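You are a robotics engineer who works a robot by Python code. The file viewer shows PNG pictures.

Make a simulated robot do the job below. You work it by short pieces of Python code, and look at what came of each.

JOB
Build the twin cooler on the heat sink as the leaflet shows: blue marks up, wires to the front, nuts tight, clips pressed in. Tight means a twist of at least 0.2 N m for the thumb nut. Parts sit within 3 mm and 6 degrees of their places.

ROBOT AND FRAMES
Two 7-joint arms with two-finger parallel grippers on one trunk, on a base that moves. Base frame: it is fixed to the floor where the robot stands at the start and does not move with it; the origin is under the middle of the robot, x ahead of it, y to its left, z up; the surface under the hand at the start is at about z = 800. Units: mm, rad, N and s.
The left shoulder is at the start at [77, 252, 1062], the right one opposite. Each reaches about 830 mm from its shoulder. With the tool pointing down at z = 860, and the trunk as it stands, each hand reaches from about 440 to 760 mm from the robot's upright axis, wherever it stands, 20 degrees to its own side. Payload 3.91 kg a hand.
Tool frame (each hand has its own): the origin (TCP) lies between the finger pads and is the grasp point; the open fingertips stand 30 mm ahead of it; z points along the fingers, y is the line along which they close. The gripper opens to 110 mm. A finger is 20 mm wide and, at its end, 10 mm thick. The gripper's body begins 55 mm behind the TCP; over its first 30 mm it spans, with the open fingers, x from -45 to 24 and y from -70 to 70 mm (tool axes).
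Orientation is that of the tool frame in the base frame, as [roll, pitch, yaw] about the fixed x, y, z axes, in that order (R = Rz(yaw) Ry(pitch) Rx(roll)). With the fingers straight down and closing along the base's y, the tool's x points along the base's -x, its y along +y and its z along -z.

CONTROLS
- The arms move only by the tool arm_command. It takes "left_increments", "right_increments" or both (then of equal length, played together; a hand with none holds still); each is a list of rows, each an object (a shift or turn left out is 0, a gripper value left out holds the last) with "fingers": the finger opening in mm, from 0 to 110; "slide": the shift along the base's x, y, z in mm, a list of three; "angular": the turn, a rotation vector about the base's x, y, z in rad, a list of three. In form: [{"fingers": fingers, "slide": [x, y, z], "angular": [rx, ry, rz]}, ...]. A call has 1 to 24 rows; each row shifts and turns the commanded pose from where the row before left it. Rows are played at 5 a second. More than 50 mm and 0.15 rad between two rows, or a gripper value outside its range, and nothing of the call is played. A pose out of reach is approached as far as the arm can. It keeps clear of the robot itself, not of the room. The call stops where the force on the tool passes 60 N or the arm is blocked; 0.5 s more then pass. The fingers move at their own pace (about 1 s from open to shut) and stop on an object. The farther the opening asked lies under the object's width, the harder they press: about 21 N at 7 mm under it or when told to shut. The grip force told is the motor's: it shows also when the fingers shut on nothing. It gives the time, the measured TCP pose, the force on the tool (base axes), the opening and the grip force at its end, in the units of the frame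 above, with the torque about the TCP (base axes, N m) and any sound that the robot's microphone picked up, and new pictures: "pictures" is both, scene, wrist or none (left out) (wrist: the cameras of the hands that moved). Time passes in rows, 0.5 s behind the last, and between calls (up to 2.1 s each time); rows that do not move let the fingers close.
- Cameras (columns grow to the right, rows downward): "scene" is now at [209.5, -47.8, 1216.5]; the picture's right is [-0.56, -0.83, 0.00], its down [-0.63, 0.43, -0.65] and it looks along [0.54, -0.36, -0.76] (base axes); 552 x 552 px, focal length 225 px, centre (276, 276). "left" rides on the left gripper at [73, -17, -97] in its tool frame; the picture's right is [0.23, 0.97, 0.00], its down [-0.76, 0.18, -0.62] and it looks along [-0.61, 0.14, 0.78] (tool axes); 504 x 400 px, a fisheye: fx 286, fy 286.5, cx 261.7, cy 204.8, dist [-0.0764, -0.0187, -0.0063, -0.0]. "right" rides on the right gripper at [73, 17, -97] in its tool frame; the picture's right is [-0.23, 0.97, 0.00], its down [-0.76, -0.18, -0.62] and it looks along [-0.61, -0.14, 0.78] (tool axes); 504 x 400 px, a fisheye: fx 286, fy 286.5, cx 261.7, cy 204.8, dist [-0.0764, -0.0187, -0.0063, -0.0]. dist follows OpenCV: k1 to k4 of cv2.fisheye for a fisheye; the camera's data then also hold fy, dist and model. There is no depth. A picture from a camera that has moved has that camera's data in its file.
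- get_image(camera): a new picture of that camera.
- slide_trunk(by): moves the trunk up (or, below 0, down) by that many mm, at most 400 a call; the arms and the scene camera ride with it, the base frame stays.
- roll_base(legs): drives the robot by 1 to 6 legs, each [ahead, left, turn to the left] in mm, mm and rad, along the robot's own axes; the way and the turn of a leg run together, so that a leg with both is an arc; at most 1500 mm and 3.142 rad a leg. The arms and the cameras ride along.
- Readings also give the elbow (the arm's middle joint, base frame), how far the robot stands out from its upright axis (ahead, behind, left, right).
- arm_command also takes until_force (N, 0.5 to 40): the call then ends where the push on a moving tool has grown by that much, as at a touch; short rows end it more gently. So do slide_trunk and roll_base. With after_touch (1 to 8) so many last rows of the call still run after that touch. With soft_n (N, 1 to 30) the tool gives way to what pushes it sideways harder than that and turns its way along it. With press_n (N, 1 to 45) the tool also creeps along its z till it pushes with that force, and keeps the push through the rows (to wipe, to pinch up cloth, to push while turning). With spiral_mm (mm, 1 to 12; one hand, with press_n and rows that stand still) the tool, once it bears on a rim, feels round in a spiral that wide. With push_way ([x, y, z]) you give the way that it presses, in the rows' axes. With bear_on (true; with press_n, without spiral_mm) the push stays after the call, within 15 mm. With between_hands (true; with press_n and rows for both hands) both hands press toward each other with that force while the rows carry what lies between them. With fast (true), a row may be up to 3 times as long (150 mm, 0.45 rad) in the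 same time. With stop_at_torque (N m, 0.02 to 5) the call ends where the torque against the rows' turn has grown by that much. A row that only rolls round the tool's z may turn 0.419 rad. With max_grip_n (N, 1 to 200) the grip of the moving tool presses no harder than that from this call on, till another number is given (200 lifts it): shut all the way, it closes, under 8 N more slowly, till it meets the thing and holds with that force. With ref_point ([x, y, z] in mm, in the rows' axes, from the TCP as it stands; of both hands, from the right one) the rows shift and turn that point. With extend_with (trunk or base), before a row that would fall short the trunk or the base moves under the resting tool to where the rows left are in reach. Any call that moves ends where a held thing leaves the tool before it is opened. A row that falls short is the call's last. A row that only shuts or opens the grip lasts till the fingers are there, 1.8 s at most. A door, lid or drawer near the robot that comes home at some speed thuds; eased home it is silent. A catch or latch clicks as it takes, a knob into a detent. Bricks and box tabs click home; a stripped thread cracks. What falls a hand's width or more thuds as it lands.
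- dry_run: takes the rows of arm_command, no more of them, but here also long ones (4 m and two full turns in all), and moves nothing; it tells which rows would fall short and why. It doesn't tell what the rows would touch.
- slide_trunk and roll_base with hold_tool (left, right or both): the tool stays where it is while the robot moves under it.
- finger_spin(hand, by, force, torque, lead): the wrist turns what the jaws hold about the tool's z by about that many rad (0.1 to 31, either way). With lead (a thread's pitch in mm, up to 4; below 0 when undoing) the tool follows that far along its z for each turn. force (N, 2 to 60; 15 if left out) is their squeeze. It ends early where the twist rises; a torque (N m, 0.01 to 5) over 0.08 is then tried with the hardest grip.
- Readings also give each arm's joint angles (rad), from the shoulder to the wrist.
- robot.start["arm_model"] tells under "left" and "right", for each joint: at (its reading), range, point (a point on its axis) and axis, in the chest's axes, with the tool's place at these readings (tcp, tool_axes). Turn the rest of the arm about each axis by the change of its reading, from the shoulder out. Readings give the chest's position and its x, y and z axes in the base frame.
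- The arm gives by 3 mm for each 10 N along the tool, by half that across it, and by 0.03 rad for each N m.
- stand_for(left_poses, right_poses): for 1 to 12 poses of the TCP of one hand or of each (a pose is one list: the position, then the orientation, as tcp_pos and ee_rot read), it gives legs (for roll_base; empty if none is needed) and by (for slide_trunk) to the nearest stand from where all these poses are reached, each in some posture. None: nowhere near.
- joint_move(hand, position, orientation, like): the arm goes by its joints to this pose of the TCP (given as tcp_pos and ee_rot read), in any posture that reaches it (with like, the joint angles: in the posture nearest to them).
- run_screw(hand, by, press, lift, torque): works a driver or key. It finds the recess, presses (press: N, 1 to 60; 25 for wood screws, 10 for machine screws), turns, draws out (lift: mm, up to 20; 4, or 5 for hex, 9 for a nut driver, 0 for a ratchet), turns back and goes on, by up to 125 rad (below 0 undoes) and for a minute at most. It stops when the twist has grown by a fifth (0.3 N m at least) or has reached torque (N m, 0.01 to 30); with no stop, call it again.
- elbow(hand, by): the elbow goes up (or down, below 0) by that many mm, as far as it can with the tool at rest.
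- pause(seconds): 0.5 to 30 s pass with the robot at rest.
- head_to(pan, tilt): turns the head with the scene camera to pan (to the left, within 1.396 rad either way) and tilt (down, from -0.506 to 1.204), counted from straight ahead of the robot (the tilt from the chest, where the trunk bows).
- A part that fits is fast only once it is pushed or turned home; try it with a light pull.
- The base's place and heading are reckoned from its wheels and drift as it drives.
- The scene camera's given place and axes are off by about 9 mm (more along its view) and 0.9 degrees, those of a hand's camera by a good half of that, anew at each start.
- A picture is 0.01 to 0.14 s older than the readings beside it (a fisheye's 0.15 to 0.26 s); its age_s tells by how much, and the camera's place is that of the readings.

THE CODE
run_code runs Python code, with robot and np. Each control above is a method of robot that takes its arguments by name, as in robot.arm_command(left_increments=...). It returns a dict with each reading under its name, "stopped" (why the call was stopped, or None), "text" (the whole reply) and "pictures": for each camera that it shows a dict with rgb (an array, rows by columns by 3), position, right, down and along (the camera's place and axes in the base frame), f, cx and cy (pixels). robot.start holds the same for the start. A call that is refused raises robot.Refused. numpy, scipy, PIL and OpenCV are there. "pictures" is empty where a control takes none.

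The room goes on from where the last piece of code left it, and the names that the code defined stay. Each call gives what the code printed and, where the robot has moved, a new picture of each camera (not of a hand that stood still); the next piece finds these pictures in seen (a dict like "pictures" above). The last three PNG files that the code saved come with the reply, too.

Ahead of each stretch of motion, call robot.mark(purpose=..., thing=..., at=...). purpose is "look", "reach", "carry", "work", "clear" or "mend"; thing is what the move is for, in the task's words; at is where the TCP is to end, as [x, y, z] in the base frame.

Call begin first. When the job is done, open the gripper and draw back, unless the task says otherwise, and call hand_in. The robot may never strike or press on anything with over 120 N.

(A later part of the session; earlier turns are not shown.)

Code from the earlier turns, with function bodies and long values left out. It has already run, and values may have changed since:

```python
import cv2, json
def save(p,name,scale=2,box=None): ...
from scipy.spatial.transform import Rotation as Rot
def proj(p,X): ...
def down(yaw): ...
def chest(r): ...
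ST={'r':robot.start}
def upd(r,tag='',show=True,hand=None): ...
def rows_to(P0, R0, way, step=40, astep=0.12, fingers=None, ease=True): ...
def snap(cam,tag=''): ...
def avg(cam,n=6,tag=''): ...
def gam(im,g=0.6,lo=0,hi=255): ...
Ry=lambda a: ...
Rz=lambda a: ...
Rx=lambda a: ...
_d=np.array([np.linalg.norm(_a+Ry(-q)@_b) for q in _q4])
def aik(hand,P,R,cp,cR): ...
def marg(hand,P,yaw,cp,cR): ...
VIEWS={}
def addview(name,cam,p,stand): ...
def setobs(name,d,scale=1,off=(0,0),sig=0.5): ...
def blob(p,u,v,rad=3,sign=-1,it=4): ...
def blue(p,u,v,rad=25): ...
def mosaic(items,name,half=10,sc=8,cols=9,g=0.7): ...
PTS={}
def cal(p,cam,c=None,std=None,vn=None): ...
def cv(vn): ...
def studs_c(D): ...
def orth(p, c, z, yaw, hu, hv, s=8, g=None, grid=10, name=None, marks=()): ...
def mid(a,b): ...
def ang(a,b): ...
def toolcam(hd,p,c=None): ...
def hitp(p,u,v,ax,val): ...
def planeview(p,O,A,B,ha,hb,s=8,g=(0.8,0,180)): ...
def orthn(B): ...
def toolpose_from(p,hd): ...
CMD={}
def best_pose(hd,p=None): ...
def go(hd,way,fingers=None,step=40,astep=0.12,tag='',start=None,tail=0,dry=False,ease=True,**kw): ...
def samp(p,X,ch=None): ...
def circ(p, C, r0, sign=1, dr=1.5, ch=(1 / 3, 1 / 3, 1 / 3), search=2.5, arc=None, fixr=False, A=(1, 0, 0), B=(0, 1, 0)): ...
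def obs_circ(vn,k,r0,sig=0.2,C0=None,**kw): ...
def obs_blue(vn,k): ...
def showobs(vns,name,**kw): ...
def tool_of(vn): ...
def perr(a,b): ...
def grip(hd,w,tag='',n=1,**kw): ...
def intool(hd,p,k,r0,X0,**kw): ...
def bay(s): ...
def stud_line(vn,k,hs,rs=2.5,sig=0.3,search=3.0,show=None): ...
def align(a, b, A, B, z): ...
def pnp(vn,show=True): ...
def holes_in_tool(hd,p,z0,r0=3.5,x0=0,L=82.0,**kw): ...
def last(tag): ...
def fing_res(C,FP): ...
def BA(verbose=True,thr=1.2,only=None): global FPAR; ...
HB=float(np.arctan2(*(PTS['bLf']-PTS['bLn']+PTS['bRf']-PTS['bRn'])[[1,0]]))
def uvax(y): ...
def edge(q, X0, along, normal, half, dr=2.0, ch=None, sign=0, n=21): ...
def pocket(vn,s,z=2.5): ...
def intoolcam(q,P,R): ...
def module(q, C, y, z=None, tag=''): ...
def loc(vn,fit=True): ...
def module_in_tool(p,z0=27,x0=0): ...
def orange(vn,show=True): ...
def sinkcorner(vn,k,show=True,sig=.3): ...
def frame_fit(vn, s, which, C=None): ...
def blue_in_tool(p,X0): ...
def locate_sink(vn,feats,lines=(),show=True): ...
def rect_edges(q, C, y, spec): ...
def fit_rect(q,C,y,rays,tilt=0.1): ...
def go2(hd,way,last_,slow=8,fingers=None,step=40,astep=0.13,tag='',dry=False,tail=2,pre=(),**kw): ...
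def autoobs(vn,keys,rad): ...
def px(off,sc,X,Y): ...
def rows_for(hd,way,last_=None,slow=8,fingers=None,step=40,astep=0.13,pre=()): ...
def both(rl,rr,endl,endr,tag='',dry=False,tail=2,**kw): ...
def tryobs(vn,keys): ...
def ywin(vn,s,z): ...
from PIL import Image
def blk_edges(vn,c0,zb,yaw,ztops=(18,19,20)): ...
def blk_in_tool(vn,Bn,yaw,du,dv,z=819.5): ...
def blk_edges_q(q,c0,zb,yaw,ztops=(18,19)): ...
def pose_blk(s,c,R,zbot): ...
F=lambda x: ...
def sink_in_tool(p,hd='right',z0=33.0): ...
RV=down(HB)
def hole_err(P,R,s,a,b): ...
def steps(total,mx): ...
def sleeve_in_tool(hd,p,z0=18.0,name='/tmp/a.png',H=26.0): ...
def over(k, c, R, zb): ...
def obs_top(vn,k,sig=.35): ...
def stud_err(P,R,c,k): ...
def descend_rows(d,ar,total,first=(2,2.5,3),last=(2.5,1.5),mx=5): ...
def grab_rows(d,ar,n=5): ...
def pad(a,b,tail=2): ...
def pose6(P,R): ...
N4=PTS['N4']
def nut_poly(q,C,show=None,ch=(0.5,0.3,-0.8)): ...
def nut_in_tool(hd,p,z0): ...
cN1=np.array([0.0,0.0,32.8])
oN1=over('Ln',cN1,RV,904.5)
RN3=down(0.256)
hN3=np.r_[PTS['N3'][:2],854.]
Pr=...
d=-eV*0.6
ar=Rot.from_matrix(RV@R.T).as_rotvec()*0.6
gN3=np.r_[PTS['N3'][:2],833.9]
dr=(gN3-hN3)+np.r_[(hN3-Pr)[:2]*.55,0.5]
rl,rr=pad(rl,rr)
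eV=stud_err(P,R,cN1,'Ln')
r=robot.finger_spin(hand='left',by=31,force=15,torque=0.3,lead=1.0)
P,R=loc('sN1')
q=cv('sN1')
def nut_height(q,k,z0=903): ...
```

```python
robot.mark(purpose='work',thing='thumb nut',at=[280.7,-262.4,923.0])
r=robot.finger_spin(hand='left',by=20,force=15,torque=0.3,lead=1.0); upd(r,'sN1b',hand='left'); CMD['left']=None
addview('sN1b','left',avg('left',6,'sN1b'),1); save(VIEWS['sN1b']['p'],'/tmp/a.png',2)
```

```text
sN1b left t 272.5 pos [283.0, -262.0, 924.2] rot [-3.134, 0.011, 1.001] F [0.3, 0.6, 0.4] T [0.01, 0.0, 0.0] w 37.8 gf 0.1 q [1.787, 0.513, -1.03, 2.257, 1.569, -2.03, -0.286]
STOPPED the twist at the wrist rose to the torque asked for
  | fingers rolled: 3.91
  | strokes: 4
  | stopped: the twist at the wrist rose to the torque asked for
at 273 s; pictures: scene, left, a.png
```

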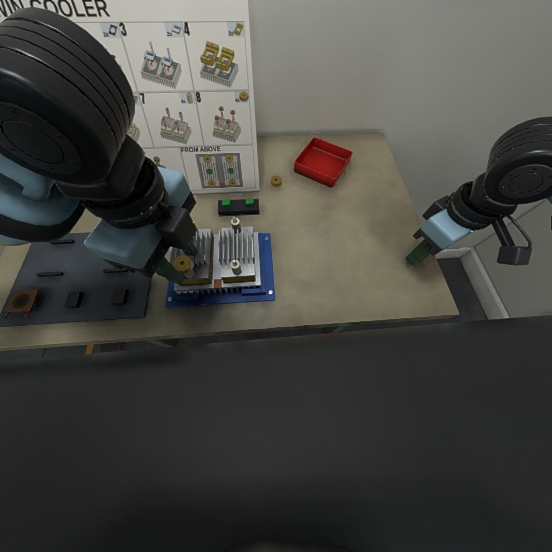

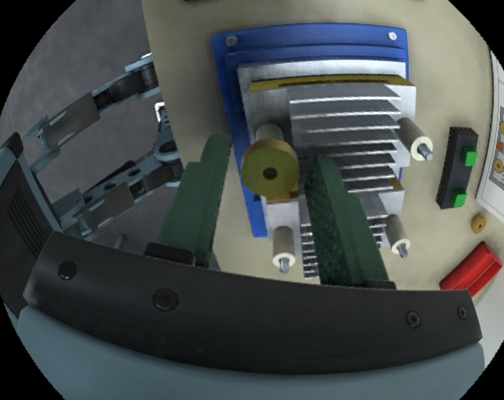

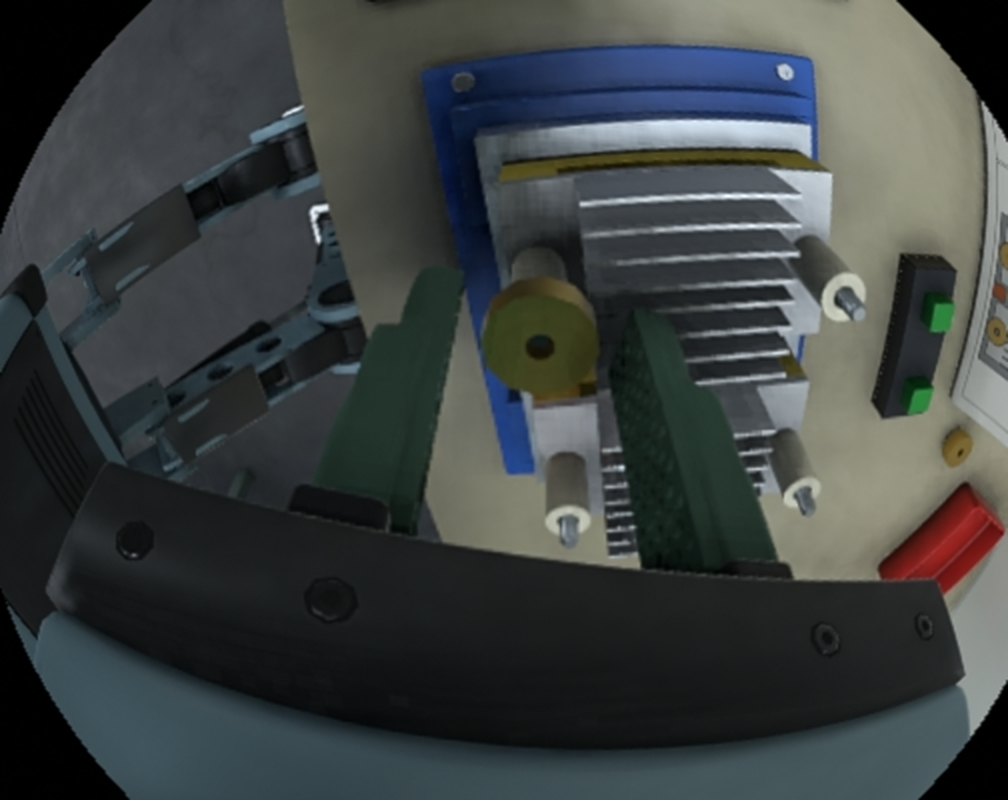

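```python
vn='sN1b'; tryobs(vn,['wLn','wLf','N2']); [obs_top(vn,k) for k in ['Rn','Lf','Rf']]; pnp(vn); P,R=loc(vn); nut_height(cv(vn),'Ln')
am=robot.start['arm_model']['left']; print({k:(np.round(v_,1).tolist() if not isinstance(v_,(dict,list)) or k in('tcp',) else v_) for k,v_ in am.items()} if isinstance(am,dict) else am)
```

```text
sN1b wLn d [1.36, 0.28, 0.0] r 4.09 e 0.08
sN1b wLf d [1.65, -0.02, 0.0] r 3.42 e 0.04
sN1b N2 d [2.15, 0.0, 0.0] r 2.64 e 0.2
sN1b top Rn [-1.6  -1.23  0.  ] 1.2 0.07
sN1b top Lf [2.08 0.34 0.  ] 1.93 0.07
sN1b top Rf [-1.63 -2.21  0.  ] 2.29 0.05
pnp sN1b [-0.59, -0.81, -1.68] [0.9, 1.5, 2.0] res [('wLn', [-1.1, -0.1]), ('wLf', [-0.1, -0.2]), ('N2', [-0.2, 1.4]), ('tRn', [2.3, -0.3]), ('tLf', [-0.8, 2.0]), ('tRf', [3.6, -1.3])]
true [282.14, -262.86, 921.51] true-cmd None
nut top z 902.41 lateral 1.0 r 3.25
{'at': [2.28097, -0.04363, -1.0945, 1.69995, 1.79699, -2.0101, 1.83102], 'range': [[-1.15192, 2.96706], [-0.40143, 2.56563], [-2.56563, 2.56563], [0.03491, 2.51327], [-2.86234, 2.86234], [-2.00713, 2.00713], [-3.00197, 3.00197]], 'point': [[20.0, 182.0, 0.0], [20.0, 252.0, 0.0], [95.6, 247.6, 65.0], [262.3, 210.8, 226.4], [241.9, 120.1, 270.2], [153.6, -62.7, 319.5], [182.9, -62.6, 273.0]], 'axis': [[0.0, -1.0, 0.0], [-0.6519, 0.0, 0.7583], [-0.7576, 0.0437, -0.6513], [0.5642, -0.458, -0.6869], [0.4231, 0.8749, -0.2358], [-0.8175, 0.2563, -0.5158], [-0.5336, 0.0, 0.8457]], 'slides': [False, False, False, False, False, False, False], 'tcp': [254.9, -62.6, 158.8], 'tool_axes': [[-0.8457, -0.001, -0.5336], [-0.0009, 1.0, -0.0005], [0.5336, 0.0, -0.8457]]}
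at 273 s; pictures: none, as the robot has not moved
```

```python
for k in ['tRn','tRf']: VIEWS[vn]['obs'].pop(k)
pnp(vn); [obs_top(vn,k) for k in ['Rn','Lf','Rf']]; pnp(vn); P,R=loc(vn); nut_height(cv(vn),'Ln')
print(_d[0],_d[-1])
cp,cR=chest(ST['r']); print('shoulders',cp+cR@[20,252,0],cp+cR@[20,-252,0])
def box(x0,x1,y0,y1,z0,z1):
    V=np.array([[x,y,z] for x in(x0,x1) for y in(y0,y1) for z in(z0,z1)]); return [(V[i],V[j]) for i in range(8) for j in range(i) if bin(i^j).count('1')==1]
def ring(r_,z,n=16):
    t=np.linspace(0,2*np.pi,n+1); V=np.c_[r_*np.cos(t),r_*np.sin(t),np.full(n+1,z)]; return [(V[i],V[i+1]) for i in range(n)]
MODEL=box(-45,24,-70,70,-85,-55)+ring(40,-110)+ring(40,-135)+ring(55,-190)
def overlay(q,P,R,name,bx,sc=5):
    im=np.ascontiguousarray(np.array(Image.fromarray(q['rgb']).crop(bx).resize(((bx[2]-bx[0])*sc,(bx[3]-bx[1])*sc),Image.LANCZOS))); im=np.ascontiguousarray(gam(im,.7,0,220))
    for a,b in MODEL:
        A,B=[tuple(((proj(q,P+R@x)+.5-bx[:2])*sc).astype(int)) for x in (a,b)]; cv2.line(im,A,B,(255,0,0),1)
    Image.fromarray(im).save(name)
overlay(cv('sE'),*tool_of('hH2'),'/tmp/a.png',(350,90,552,300))
addview('sF','scene',avg('scene',6,'sF'),1)
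overlay(cv('sF'),*tool_of('gN3'),'/tmp/b.png',(390,100,552,290),6)
```

```text
pnp sN1b [-1.68, -0.43, -0.31] [0.6, -0.5, -0.7] res [('wLn', [0.2, -0.1]), ('wLf', [-0.0, -0.4]), ('N2', [-0.0, 0.0]), ('tLf', [-0.3, 0.4])]
sN1b top Rn [ 3.19 -2.1   0.  ] 1.89 0.11
sN1b top Lf [0.23 0.19 0.  ] 1.92 0.07
sN1b top Rf [-0.08  0.97  0.  ] 2.76 0.11
pnp sN1b [-2.04, -0.17, -0.21] [0.3, -1.9, -1.6] res [('wLn', [0.5, 0.1]), ('wLf', [0.0, -0.3]), ('N2', [0.0, -0.3]), ('tLf', [-0.1, 0.3]), ('tRn', [-5.1, -0.8]), ('tRf', [0.4, 0.6])]
true [280.75, -262.19, 922.95] true-cmd None
nut top z 903.52 lateral 0.46 r 3.3
642.7977515424859 230.3373635577864
shoulders [  19.116  -71.463 1062.432] [ -76.292 -566.341 1062.432]
at 273 s; pictures: a.png, b.png
```

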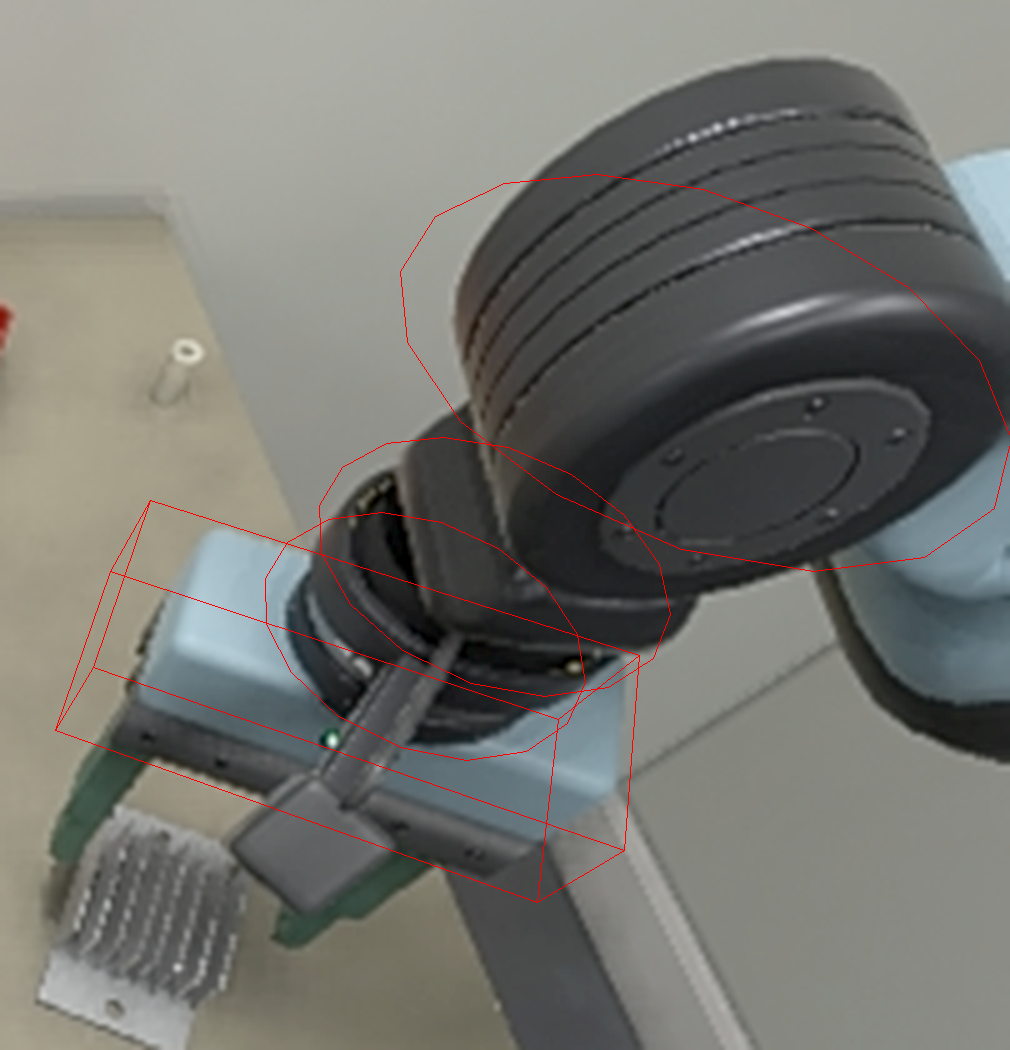

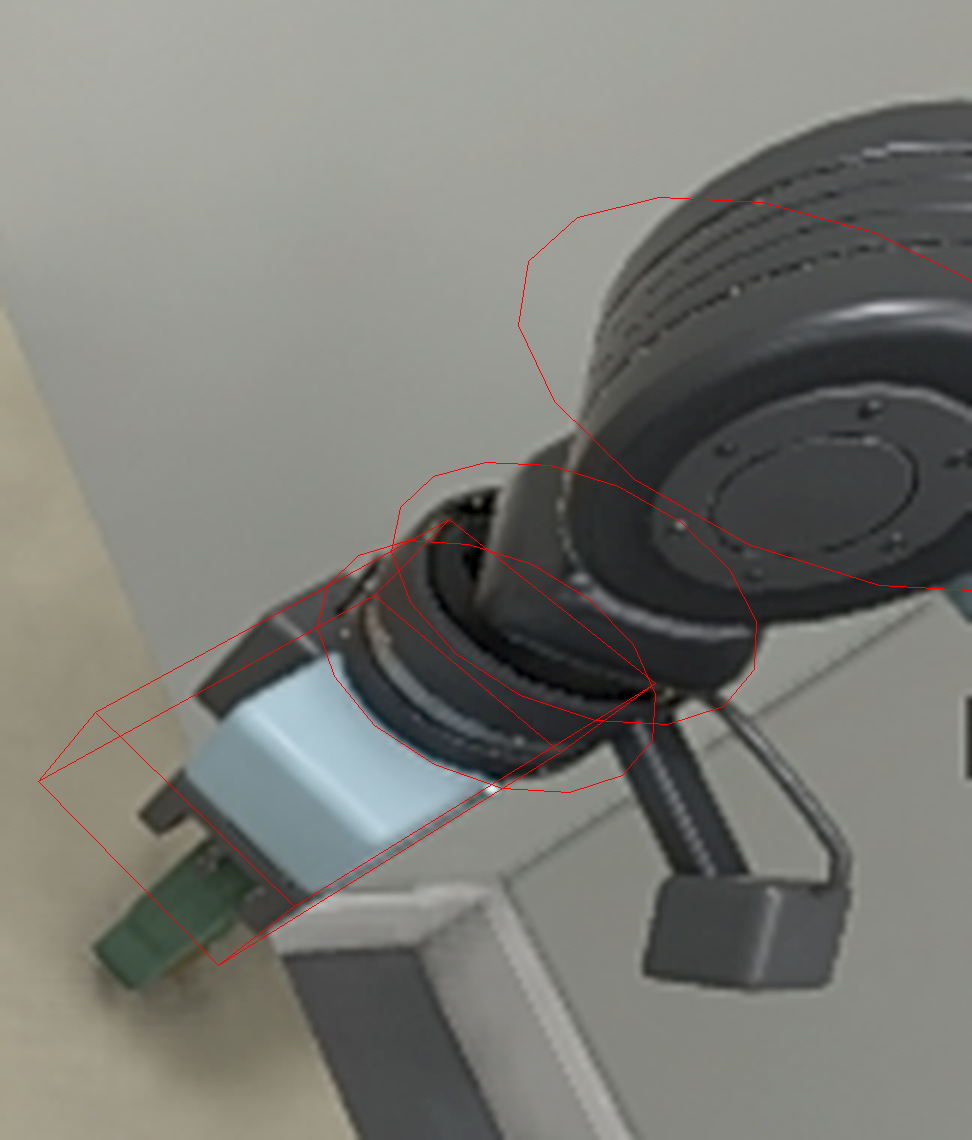

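```python
LA=np.array([575,-16.5,801.]); LB=np.array([492.6,-431,801.]); ev=(LA-LB)/np.linalg.norm(LA-LB); eu=np.array([ev[1],-ev[0],0]); es=eu*np.sin(np.radians(28))+np.array([0,0,np.cos(np.radians(28))]); LS=(1067-801)/np.cos(np.radians(28))
def d_leaf(X):
    D=X-LB; a=np.clip(D@ev,0,np.linalg.norm(LA-LB)); b=np.clip(D@es,0,LS); return np.linalg.norm(D-a[...,None]*ev-b[...,None]*es,axis=-1)
WA=np.array([790,42.]); WB=np.array([614,-816.]); wn=np.array([-(WA-WB)[1],(WA-WB)[0]]); wn/=np.linalg.norm(wn)
def hand_pts():
    g=lambda *r:np.array(np.meshgrid(*[np.linspace(a,b,n) for a,b,n in r])).reshape(3,-1).T
    body=g((-24,24,5),(-62,62,13),(-92,-41,6)); bump=g((-45,-24,3),(-35,35,8),(-100,-55,5)); fing=g((-10,10,3),(-34,34,5),(-41,30,6)); cam=g((55,100,3),(-40,5,3),(-130,-80,3))
    t=np.linspace(0,2*np.pi,24); neck=np.vstack([np.c_[40*np.cos(t),40*np.sin(t),np.full(24,z)] for z in np.linspace(-150,-92,7)])
    return np.vstack([body,bump,fing,cam,neck])
HP=hand_pts(); SH=cp+cR@[20,252,0]
def clear(P,R):
    X=P+HP@R.T; W=P-190*R[:,2]; fa=W+np.linspace(0.25,0.5,4)[:,None]*(SH-W)
    return min(d_leaf(X).min(),d_leaf(W)-58,d_leaf(fa).min()-65),((X[:,:2]-WA)@wn).min(),np.linalg.norm(W-SH)
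for psi in [0.063,-0.46,-0.72,-0.984,-1.245]:
    for th in [0.35,0.45,0.55,0.65,0.75]:
        R=down(psi)@Ry(-th); tip=np.r_[N4[:2],803+10*np.sin(th)]; P=tip-30*R[:,2]
        print(psi,th,np.round(clear(P,R),0))
q=cv('hB1'); im=np.ascontiguousarray(cv2.resize(q['rgb'],None,fx=2.5,fy=2.5,interpolation=cv2.INTER_CUBIC))
for s in np.linspace(0,LS,30): cv2.circle(im,tuple(((proj(q,LA+es*s)+.5)*2.5).astype(int)),2,(255,0,0),-1)
Image.fromarray(im).save('/tmp/a.png')
q=cv('lB2'); im=np.ascontiguousarray(cv2.resize(q['rgb'],None,fx=2.5,fy=2.5,interpolation=cv2.INTER_CUBIC))
for s in np.linspace(0,LS,30): cv2.circle(im,tuple(((proj(q,LA+es*s)+.5)*2.5).astype(int)),2,(255,0,0),-1)
Image.fromarray(im).save('/tmp/b.png')
```

```text
0.063 0.35 [ -9.  34. 637.]
0.063 0.45 [ -1.  38. 617.]
0.063 0.55 [  0.  39. 599.]
0.063 0.65 [  1.  39. 583.]
0.063 0.75 [  1.  40. 568.]
-0.46 0.35 [  9.  34. 650.]
-0.46 0.45 [  9.  38. 634.]
-0.46 0.55 [  9.  39. 620.]
-0.46 0.65 [  9.  39. 608.]
-0.46 0.75 [  8.  40. 597.]
-0.72 0.35 [ 21.  27. 664.]
-0.72 0.45 [ 20.  31. 652.]
-0.72 0.55 [ 20.  32. 642.]
-0.72 0.65 [ 23.  32. 633.]
-0.72 0.75 [ 26.  33. 626.]
-0.984 0.35 [ 26.  13. 681.]
-0.984 0.45 [ 30.  19. 674.]
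-0.984 0.55 [ 34.  24. 669.]
-0.984 0.65 [ 38.  26. 664.]
-0.984 0.75 [ 41.  27. 661.]
-1.245 0.35 [ 37.   3. 700.]
-1.245 0.45 [ 43.   7. 698.]
-1.245 0.55 [ 47.  11. 698.]
-1.245 0.65 [ 51.  14. 698.]
-1.245 0.75 [ 55.  18. 700.]
at 273 s; pictures: a.png, b.png
```

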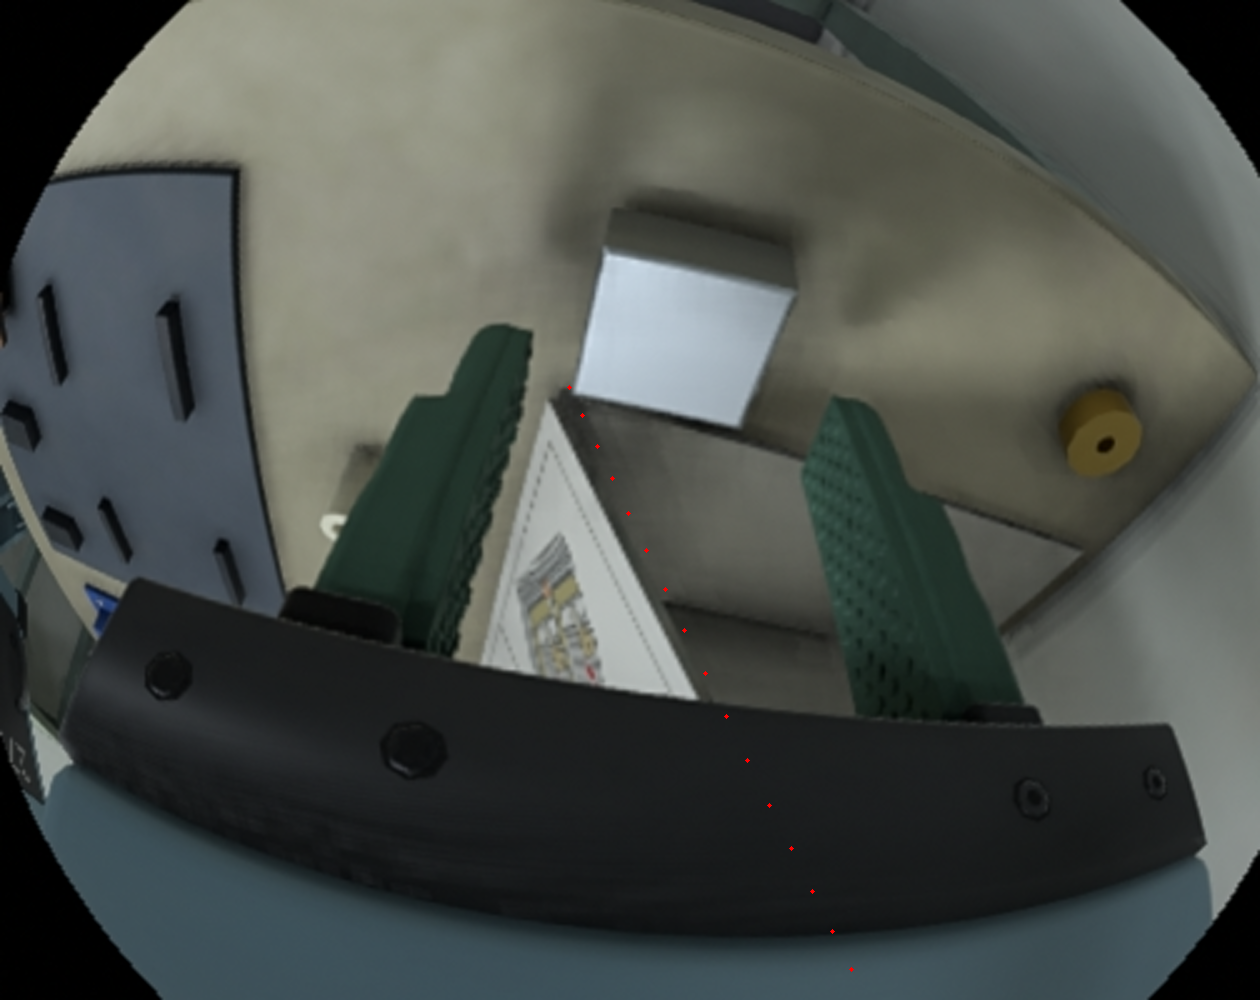

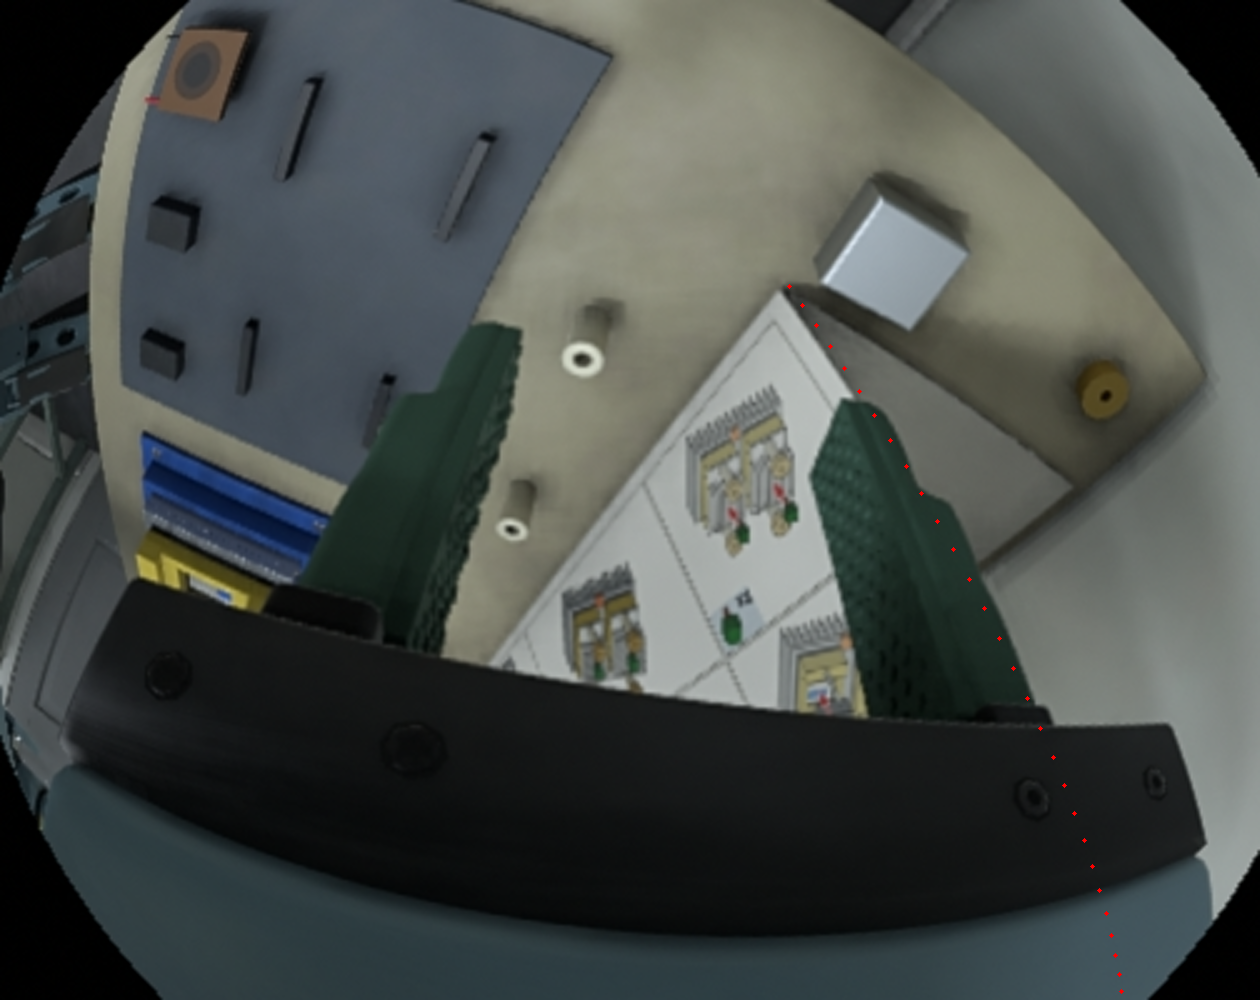

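```python
LA=LA-4*eu+[0,0,1.]; LB=LB-4*eu+[0,0,1.]
psi,th=-0.62,0.68; RN4=down(psi)@Ry(-th); fw=uvax(psi)[0]
gN4=np.r_[N4[:2],802.9+10*np.sin(th)]+7*fw-30*RN4[:,2]; hN4=gN4-22*RN4[:,2]+[0,0,10]
print(gN4,clear(gN4,RN4),clear(hN4,RN4))
Pl,Rl=tool_of('sN1b'); Rl=down(1.001-np.pi); CMD['left']=(Pl+[0,0,26],Rl)
wl=[(np.array([400,-130,965.]),down(-1.4)@Ry(-.3)),(np.array([560,55,945.]),down(-0.8)@Ry(-.6)),(hN4-45*RN4[:,2]+12*ev,RN4)]
rl=[{'slide':[0,0,10.]},{'slide':[0,0,16.]}]+rows_for('left',wl,(hN4,RN4),slow=16,step=45,astep=.145,fingers=42)
def trace(P,R,rows):
    out=[]
    for row in rows:
        P=P+np.array(row.get('slide',[0,0,0])); R=Rot.from_rotvec(row.get('angular',[0,0,0])).as_matrix()@R; out.append((P,R))
    return out
for P_,R_ in trace(Pl,Rl,rl): print(P_.round(0),np.round(clear(P_,R_),0))
RS=down(HB+np.pi/2); cN3=np.array([0.6,0.2,32.9]); oN3=over('Rn',cN3,RS,904.0); CMD['right']=(gN3,RN3)
rr=rows_for('right',[(gN3+[0,0,35],RN3),(np.array([250,-470,950.]),down(0.95)),(oN3+[-2,-20,12],RS)],(oN3,RS),slow=12,step=40,pre=[{}]*4)
a,b=pad(rl,rr,0); print(len(rl),len(rr),robot.dry_run(left_increments=a,right_increments=b)['text'])
```

```text
[715.791  11.762 832.515] (np.float64(18.74594553192996), np.float64(28.478414893553843), np.float64(624.0043165729479)) (np.float64(16.13290973210009), np.float64(41.12264355703203), np.float64(612.2158697844706))
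[ 281. -262.  933.] [225. 371. 329.]
[ 281. -262.  949.] [233. 371. 333.]
[ 292. -250.  950.] [226. 363. 333.]
[ 313. -226.  953.] [213. 348. 336.]
[ 335. -202.  956.] [200. 335. 343.]
[ 356. -178.  959.] [187. 318. 353.]
[ 378. -154.  962.] [173. 302. 366.]
[ 399. -131.  965.] [159. 286. 380.]
[428. -97. 961.] [138. 268. 398.]
[458. -63. 958.] [117. 250. 420.]
[487. -30. 954.] [ 96. 234. 443.]
[516.   4. 950.] [ 77. 218. 469.]
[545.  38. 947.] [ 79. 199. 496.]
[580.  54. 937.] [ 62. 168. 524.]
[622.  52. 920.] [ 35. 128. 553.]
[663.  49. 903.] [ 42.  87. 583.]
[684.  48. 895.] [ 32.  67. 598.]
[689.  41. 886.] [ 25.  61. 602.]
[694.  34. 877.] [ 22.  54. 605.]
[699.  27. 868.] [ 19.  48. 608.]
[705.  20. 860.] [ 16.  41. 612.]
21 18 every row is in reach
at 273 s; pictures: scene
```

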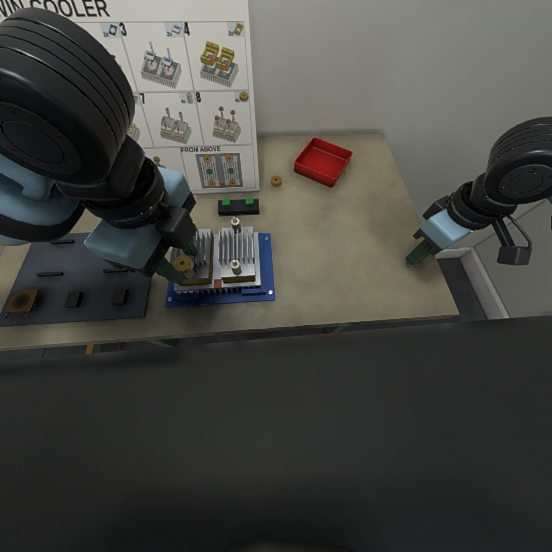

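```python
PTS.pop('N3',None)
robot.mark(purpose='carry',thing='thumb nut (right hand), while the left reaches for the far nut',at=F(oN3))
r=both(rl,rr,(hN4,RN4),(oN3,RS),tag='oN3',tail=3)
addview('oN3','right',avg('right',6,'oN3'),1); addview('hN4','left',avg('left',6,'hN4'),1)
save(VIEWS['oN3']['p'],'/tmp/a.png',2); save(VIEWS['hN4']['p'],'/tmp/b.png',2)
nut_in_tool('right',VIEWS['oN3']['p'],20.3)
```

```text
oN3 left t 277.4 pos [707.3, 18.6, 860.9] rot [-3.13, 0.695, 2.521] F [0.3, -0.2, 0.4] T [0.0, -0.01, -0.02] w 42.4 gf 0.1 q [1.798, 0.787, -0.986, 0.78, 1.548, -1.049, -0.613]
oN3 right t 277.4 pos [265.2, -335.0, 937.6] rot [-3.14, -0.007, -1.778] F [-0.7, -0.7, -0.7] T [0.0, 0.01, 0.01] w 26.0 gf 21.0 q [2.171, 0.115, -1.417, 1.911, 1.662, -1.712, 0.25]
  | left joints allow a turn about the tool's z of: [2.269, -3.491]
  | right joints allow a turn about the tool's z of: [2.793, -3.142]
left err ([2.77, -1.2, 1.28], [-16.0, -7.0, -7.9])
right err ([-0.7, 1.65, 0.7], [-7.2, -0.1, -5.1])
nut bore [ 0.59  0.19 20.3 ] 3.11 0.07
 far/near flats [0.23 0.  ] [-0.12  0.  ]
at 277 s; pictures: scene, right, left, a.png, b.png
```

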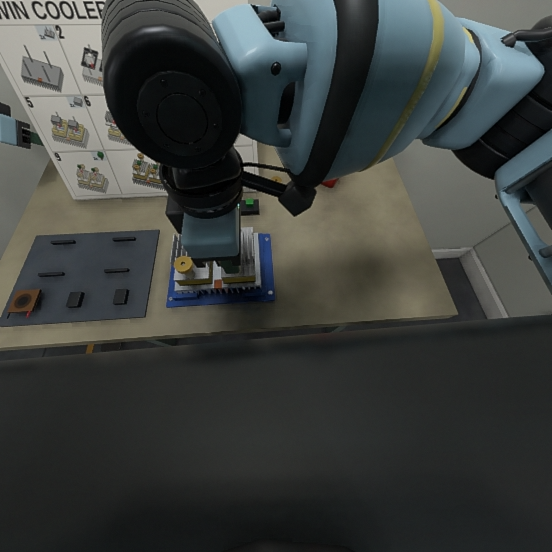

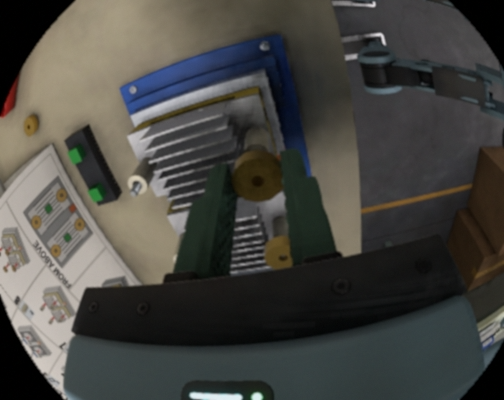

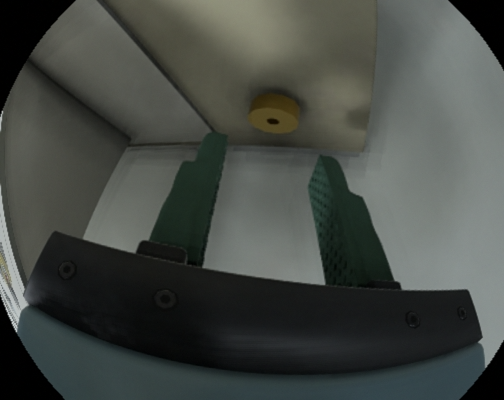

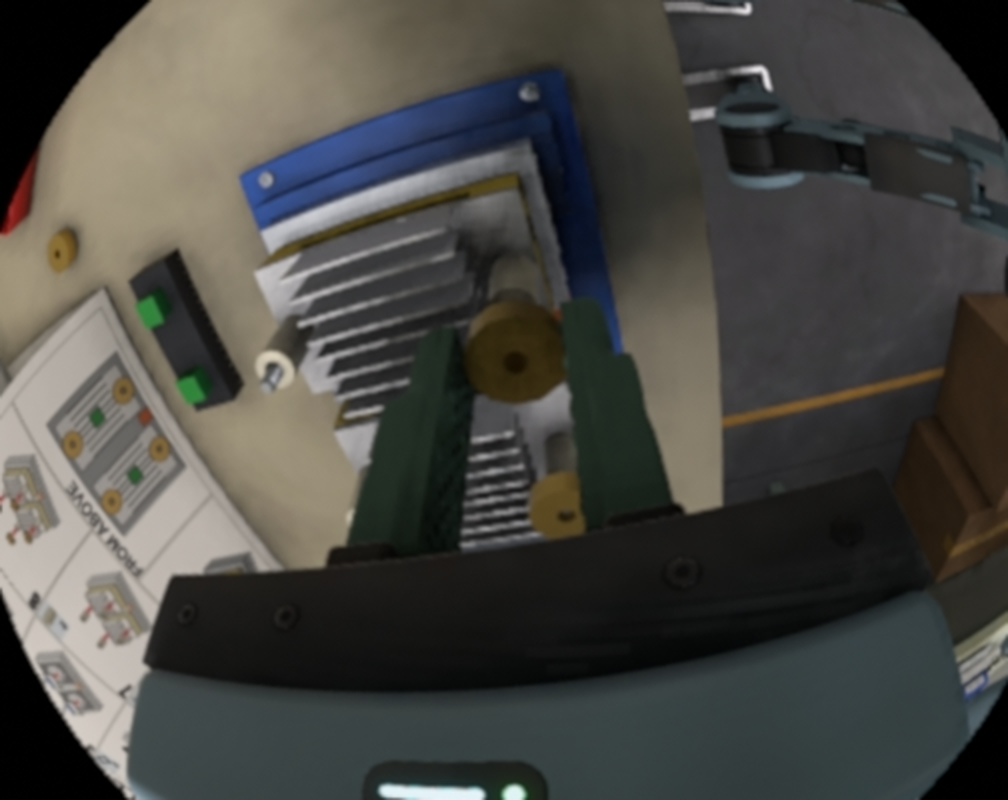

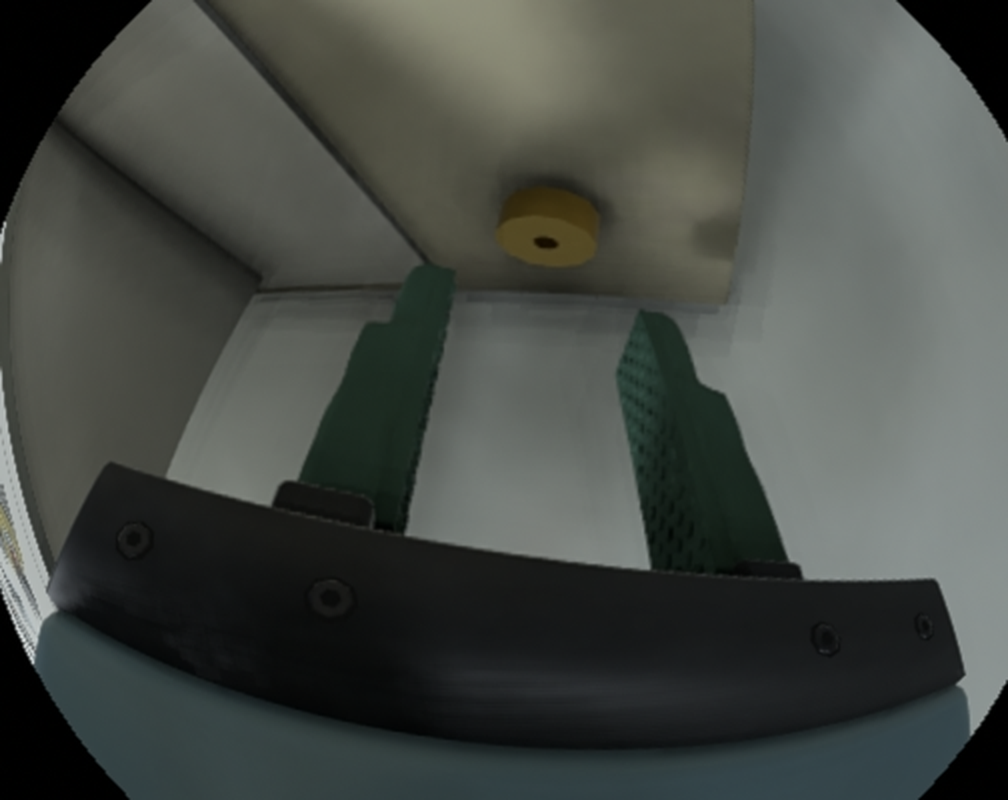

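```python
PTS['NLn']=np.r_[PTS['tLn'][:2],903.5]
vn='oN3'; tryobs(vn,['wRn','wRf','N2']); pnp(vn); sinkcorner(vn,'cRn',True); obs_top(vn,'Rf'); obs_circ(vn,'NLn',3.1,search=2.5,sig=.5); pnp(vn); P,R=loc(vn); eV=stud_err(P,R,cN3,'Rn')
obs_circ('hN4','N4',3.2,search=4,sig=.25); pnp('hN4'); Pl,Rl=loc('hN4'); nut_poly(cv('hN4'),PTS['N4']); showobs(['oN3','hN4'],'/tmp/b.png')
q=cv('hN4'); Image.fromarray(np.hstack([orth(q,N4,z,psi,20,20,12,g=(.7,0,160),marks=[(*N4[:2],13.2)]) for z in (812.8,800.8)])).save('/tmp/a.png')
```

```text
oN3 wRn d [2.18, -0.31, 0.0] r 3.07 e 0.2
oN3 wRf d [1.27, -0.94, 0.0] r 3.6 e 0.08
oN3 N2 d [0.03, -0.27, 0.0] r 2.5 e 0.18
pnp oN3 [-1.96, 0.45, 1.15] [0.1, 0.1, 1.3] res [('wRn', [0.1, -0.4]), ('wRf', [0.1, 0.3]), ('N2', [-0.2, 0.1])]
oN3 cRn [-0.74, -0.04, 0.0]
oN3 top Rf [0.52 0.38 0.  ] 1.84 0.13
oN3 NLn d [-0.21, 0.38, 0.0] r 3.02 e 0.08
pnp oN3 [-1.59, 0.55, 0.41] [0.1, -0.1, 0.9] res [('wRn', [0.5, -0.6]), ('wRf', [0.1, 0.3]), ('N2', [-0.4, 0.2]), ('cRn', [-0.5, 0.3]), ('tRf', [0.2, -0.4]), ('NLn', [0.1, 0.3])]
true [265.6, -334.95, 937.33] true-cmd ([-0.3, 1.7, 0.43], [-5.9, -0.3, -1.9])
part-stud u,v,z -0.59 1.42 3.95
hN4 N4 d [-0.49, -0.41, 0.0] r 3.19 e 0.07
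pnp hN4 [0.31, 0.46, 0.09] [0.1, -0.1, 0.2] res [('N4', [0.0, 0.0])]
true [705.88, 20.46, 861.3] true-cmd ([1.35, 0.66, 1.68], [-13.1, -6.4, -5.7])
n 12 amp 0.17 r 13.48 off [-0.03 -0.02] flat normal at 0.048 [np.float64(0.06), np.float64(0.06), np.float64(0.17), np.float64(0.02), np.float64(0.06), np.float64(0.01)]
at 277 s; pictures: b.png, a.png
```

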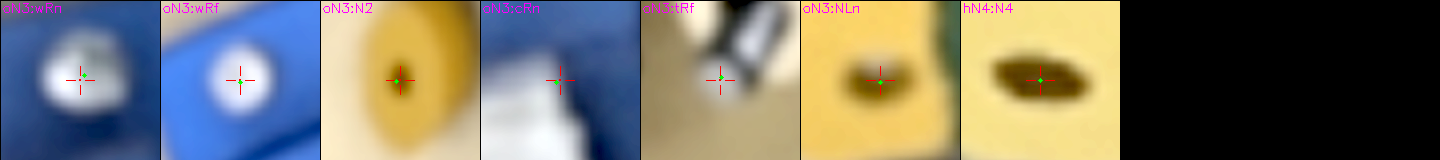

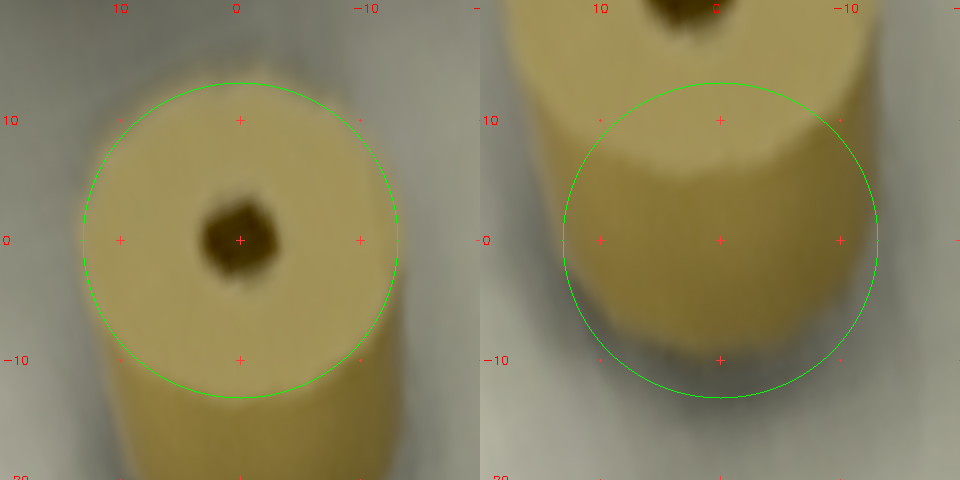

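```python
d=-eV*0.65; ar=Rot.from_matrix(RS@R.T).as_rotvec()*0.6
rr=[{'slide':[float(d[0]),float(d[1]),-0.5],'angular':F(ar)},{'slide':[0,0,-1.]},{'slide':[0,0,-1.]}]+[{'slide':[0,0,-1.25]} for _ in range(8)]
dl=(gN4-hN4)+(hN4-Pl)*[.6,.6,.5]; al=Rot.from_matrix(RN4@Rl.T).as_rotvec()*.85
rl=[{'slide':F(dl/7),'angular':F(al/7)}]*7+[{'fingers':0.}]
rl,rr=pad(rl,[{}]+rr)
robot.mark(purpose='carry',thing='thumb nut (right hand), while the left grips the far nut',at=[float(oN3[0]),float(oN3[1]),928.])
r=upd(robot.arm_command(left_increments=rl,right_increments=rr,until_force=3),'dN3'); CMD['right']=None; CMD['left']=(gN4,RN4)
addview('dN3','right',avg('right',6,'dN3'),1); addview('gN4','left',avg('left',6,'gN4'),1)
save(VIEWS['gN4']['p'],'/tmp/a.png',2)
nut_in_tool('right',VIEWS['dN3']['p'],20.3)
vn='dN3'; tryobs(vn,['wRn','wRf','N2']); pnp(vn,False); sinkcorner(vn,'cRn',True); obs_top(vn,'Rf'); pnp(vn); P,R=loc(vn); eV=stud_err(P,R,cN3,'Rn')
```

```text
dN3 left t 280.0 pos [716.1, 11.7, 831.8] rot [3.14, 0.681, 2.521] F [0.6, -0.4, 0.2] T [0.04, 0.0, -0.02] w 25.8 gf 20.6 q [1.787, 0.71, -0.983, 0.661, 1.532, -1.011, -0.67]
dN3 right t 280.0 pos [266.3, -337.2, 929.3] rot [-3.14, -0.007, -1.778] F [-0.3, 0.3, 0.2] T [-0.02, 0.06, -0.03] w 26.0 gf 21.3 q [2.157, 0.122, -1.429, 1.92, 1.644, -1.703, 0.248]
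STOPPED stopped in row 10 (right hand): the force on the tool changed by as much as was asked; the commanded pose now lies on the row's line, as far along as the tool got
  | left joints allow a turn about the tool's z of: [2.269, -3.665]
  | right joints allow a turn about the tool's z of: [2.793, -3.142]
  | stopped in row 10 (right hand): the force on the tool changed by as much as was asked; the commanded pose now lies on the row's line, as far along as the tool got
nut bore [ 0.57  0.26 20.3 ] 3.12 0.06
 far/near flats [0.06 0.09] [-0.06  0.04]
dN3 wRn d [0.61, -0.8, 0.0] r 3.69 e 0.08
dN3 wRf d [0.8, -0.76, 0.0] r 3.62 e 0.09
dN3 N2 d [-0.25, -0.51, 0.0] r 2.59 e 0.09
dN3 cRn [-0.51, 0.31, 0.0]
dN3 top Rf [-0.08  0.18  0.  ] 1.65 0.1
pnp dN3 [-0.38, 0.6, -0.11] [0.2, 0.1, 0.3] res [('wRn', [0.3, 0.1]), ('wRf', [0.3, -0.1]), ('N2', [-0.3, 0.2]), ('cRn', [-0.5, -0.1]), ('tRf', [-0.0, 0.0])]
true [266.12, -336.56, 928.16] true-cmd None
part-stud u,v,z 0.29 -0.08 -5.22
at 280 s; pictures: scene, right, left, a.png
```

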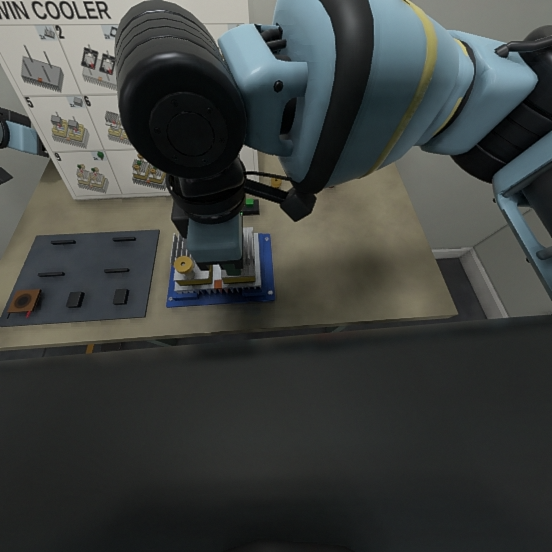

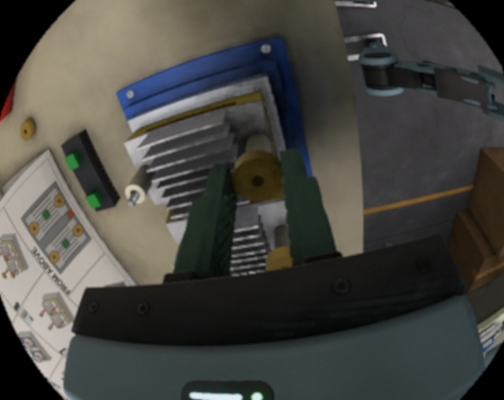

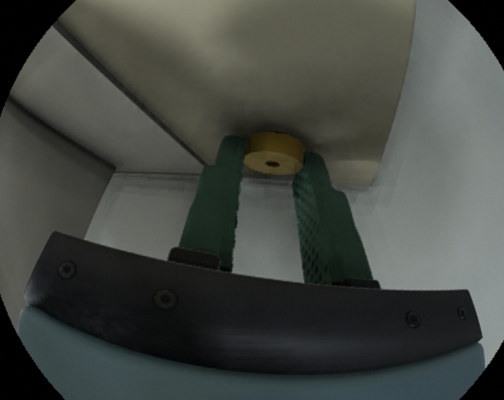

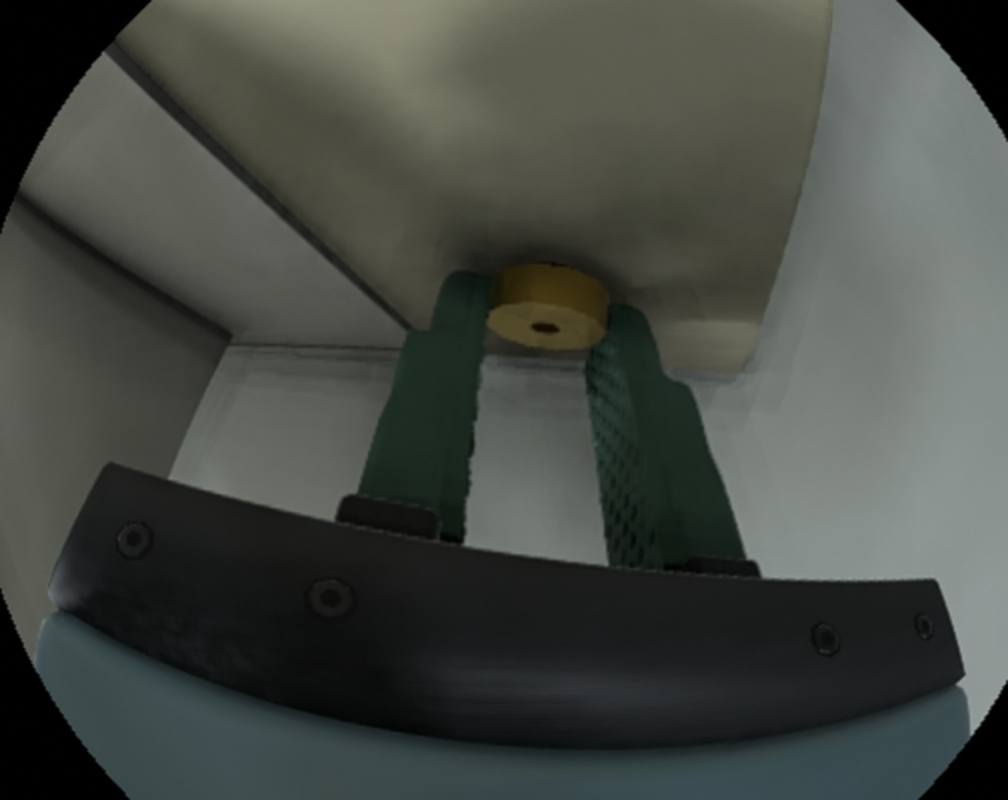

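```python
robot.mark(purpose='work',thing='thumb nut',at=[265.8,-337.0,923.5])
for i in range(2):
    r=robot.finger_spin(hand='right',by=31 if i==0 else 14,force=15,torque=0.3,lead=1.0); upd(r,'sN3',hand='right'); CMD['right']=None
    if r['stopped']: break
addview('sN3','right',avg('right',6,'sN3'),1); save(VIEWS['sN3']['p'],'/tmp/a.png',2)
```

```text
sN3 right t 344.8 pos [267.8, -336.5, 924.7] rot [-3.125, -0.006, 2.055] F [0.2, -0.8, 0.0] T [0.01, 0.02, 0.03] w 41.9 gf 0.0 q [1.862, 0.045, -1.18, 1.908, 1.443, -2.011, 2.681]
  | fingers rolled: 21.293
  | strokes: 8
sN3 right t 388.8 pos [265.7, -335.6, 925.9] rot [3.135, -0.011, -2.502] F [0.2, 0.0, -0.1] T [-0.02, 0.01, 0.0] w 41.9 gf 0.0 q [1.864, 0.049, -1.183, 1.913, 1.443, -2.004, 0.956]
STOPPED the twist at the wrist rose to the torque asked for
  | fingers rolled: 7.627
  | strokes: 5
  | stopped: the twist at the wrist rose to the torque asked for
at 389 s; pictures: scene, right, a.png
```

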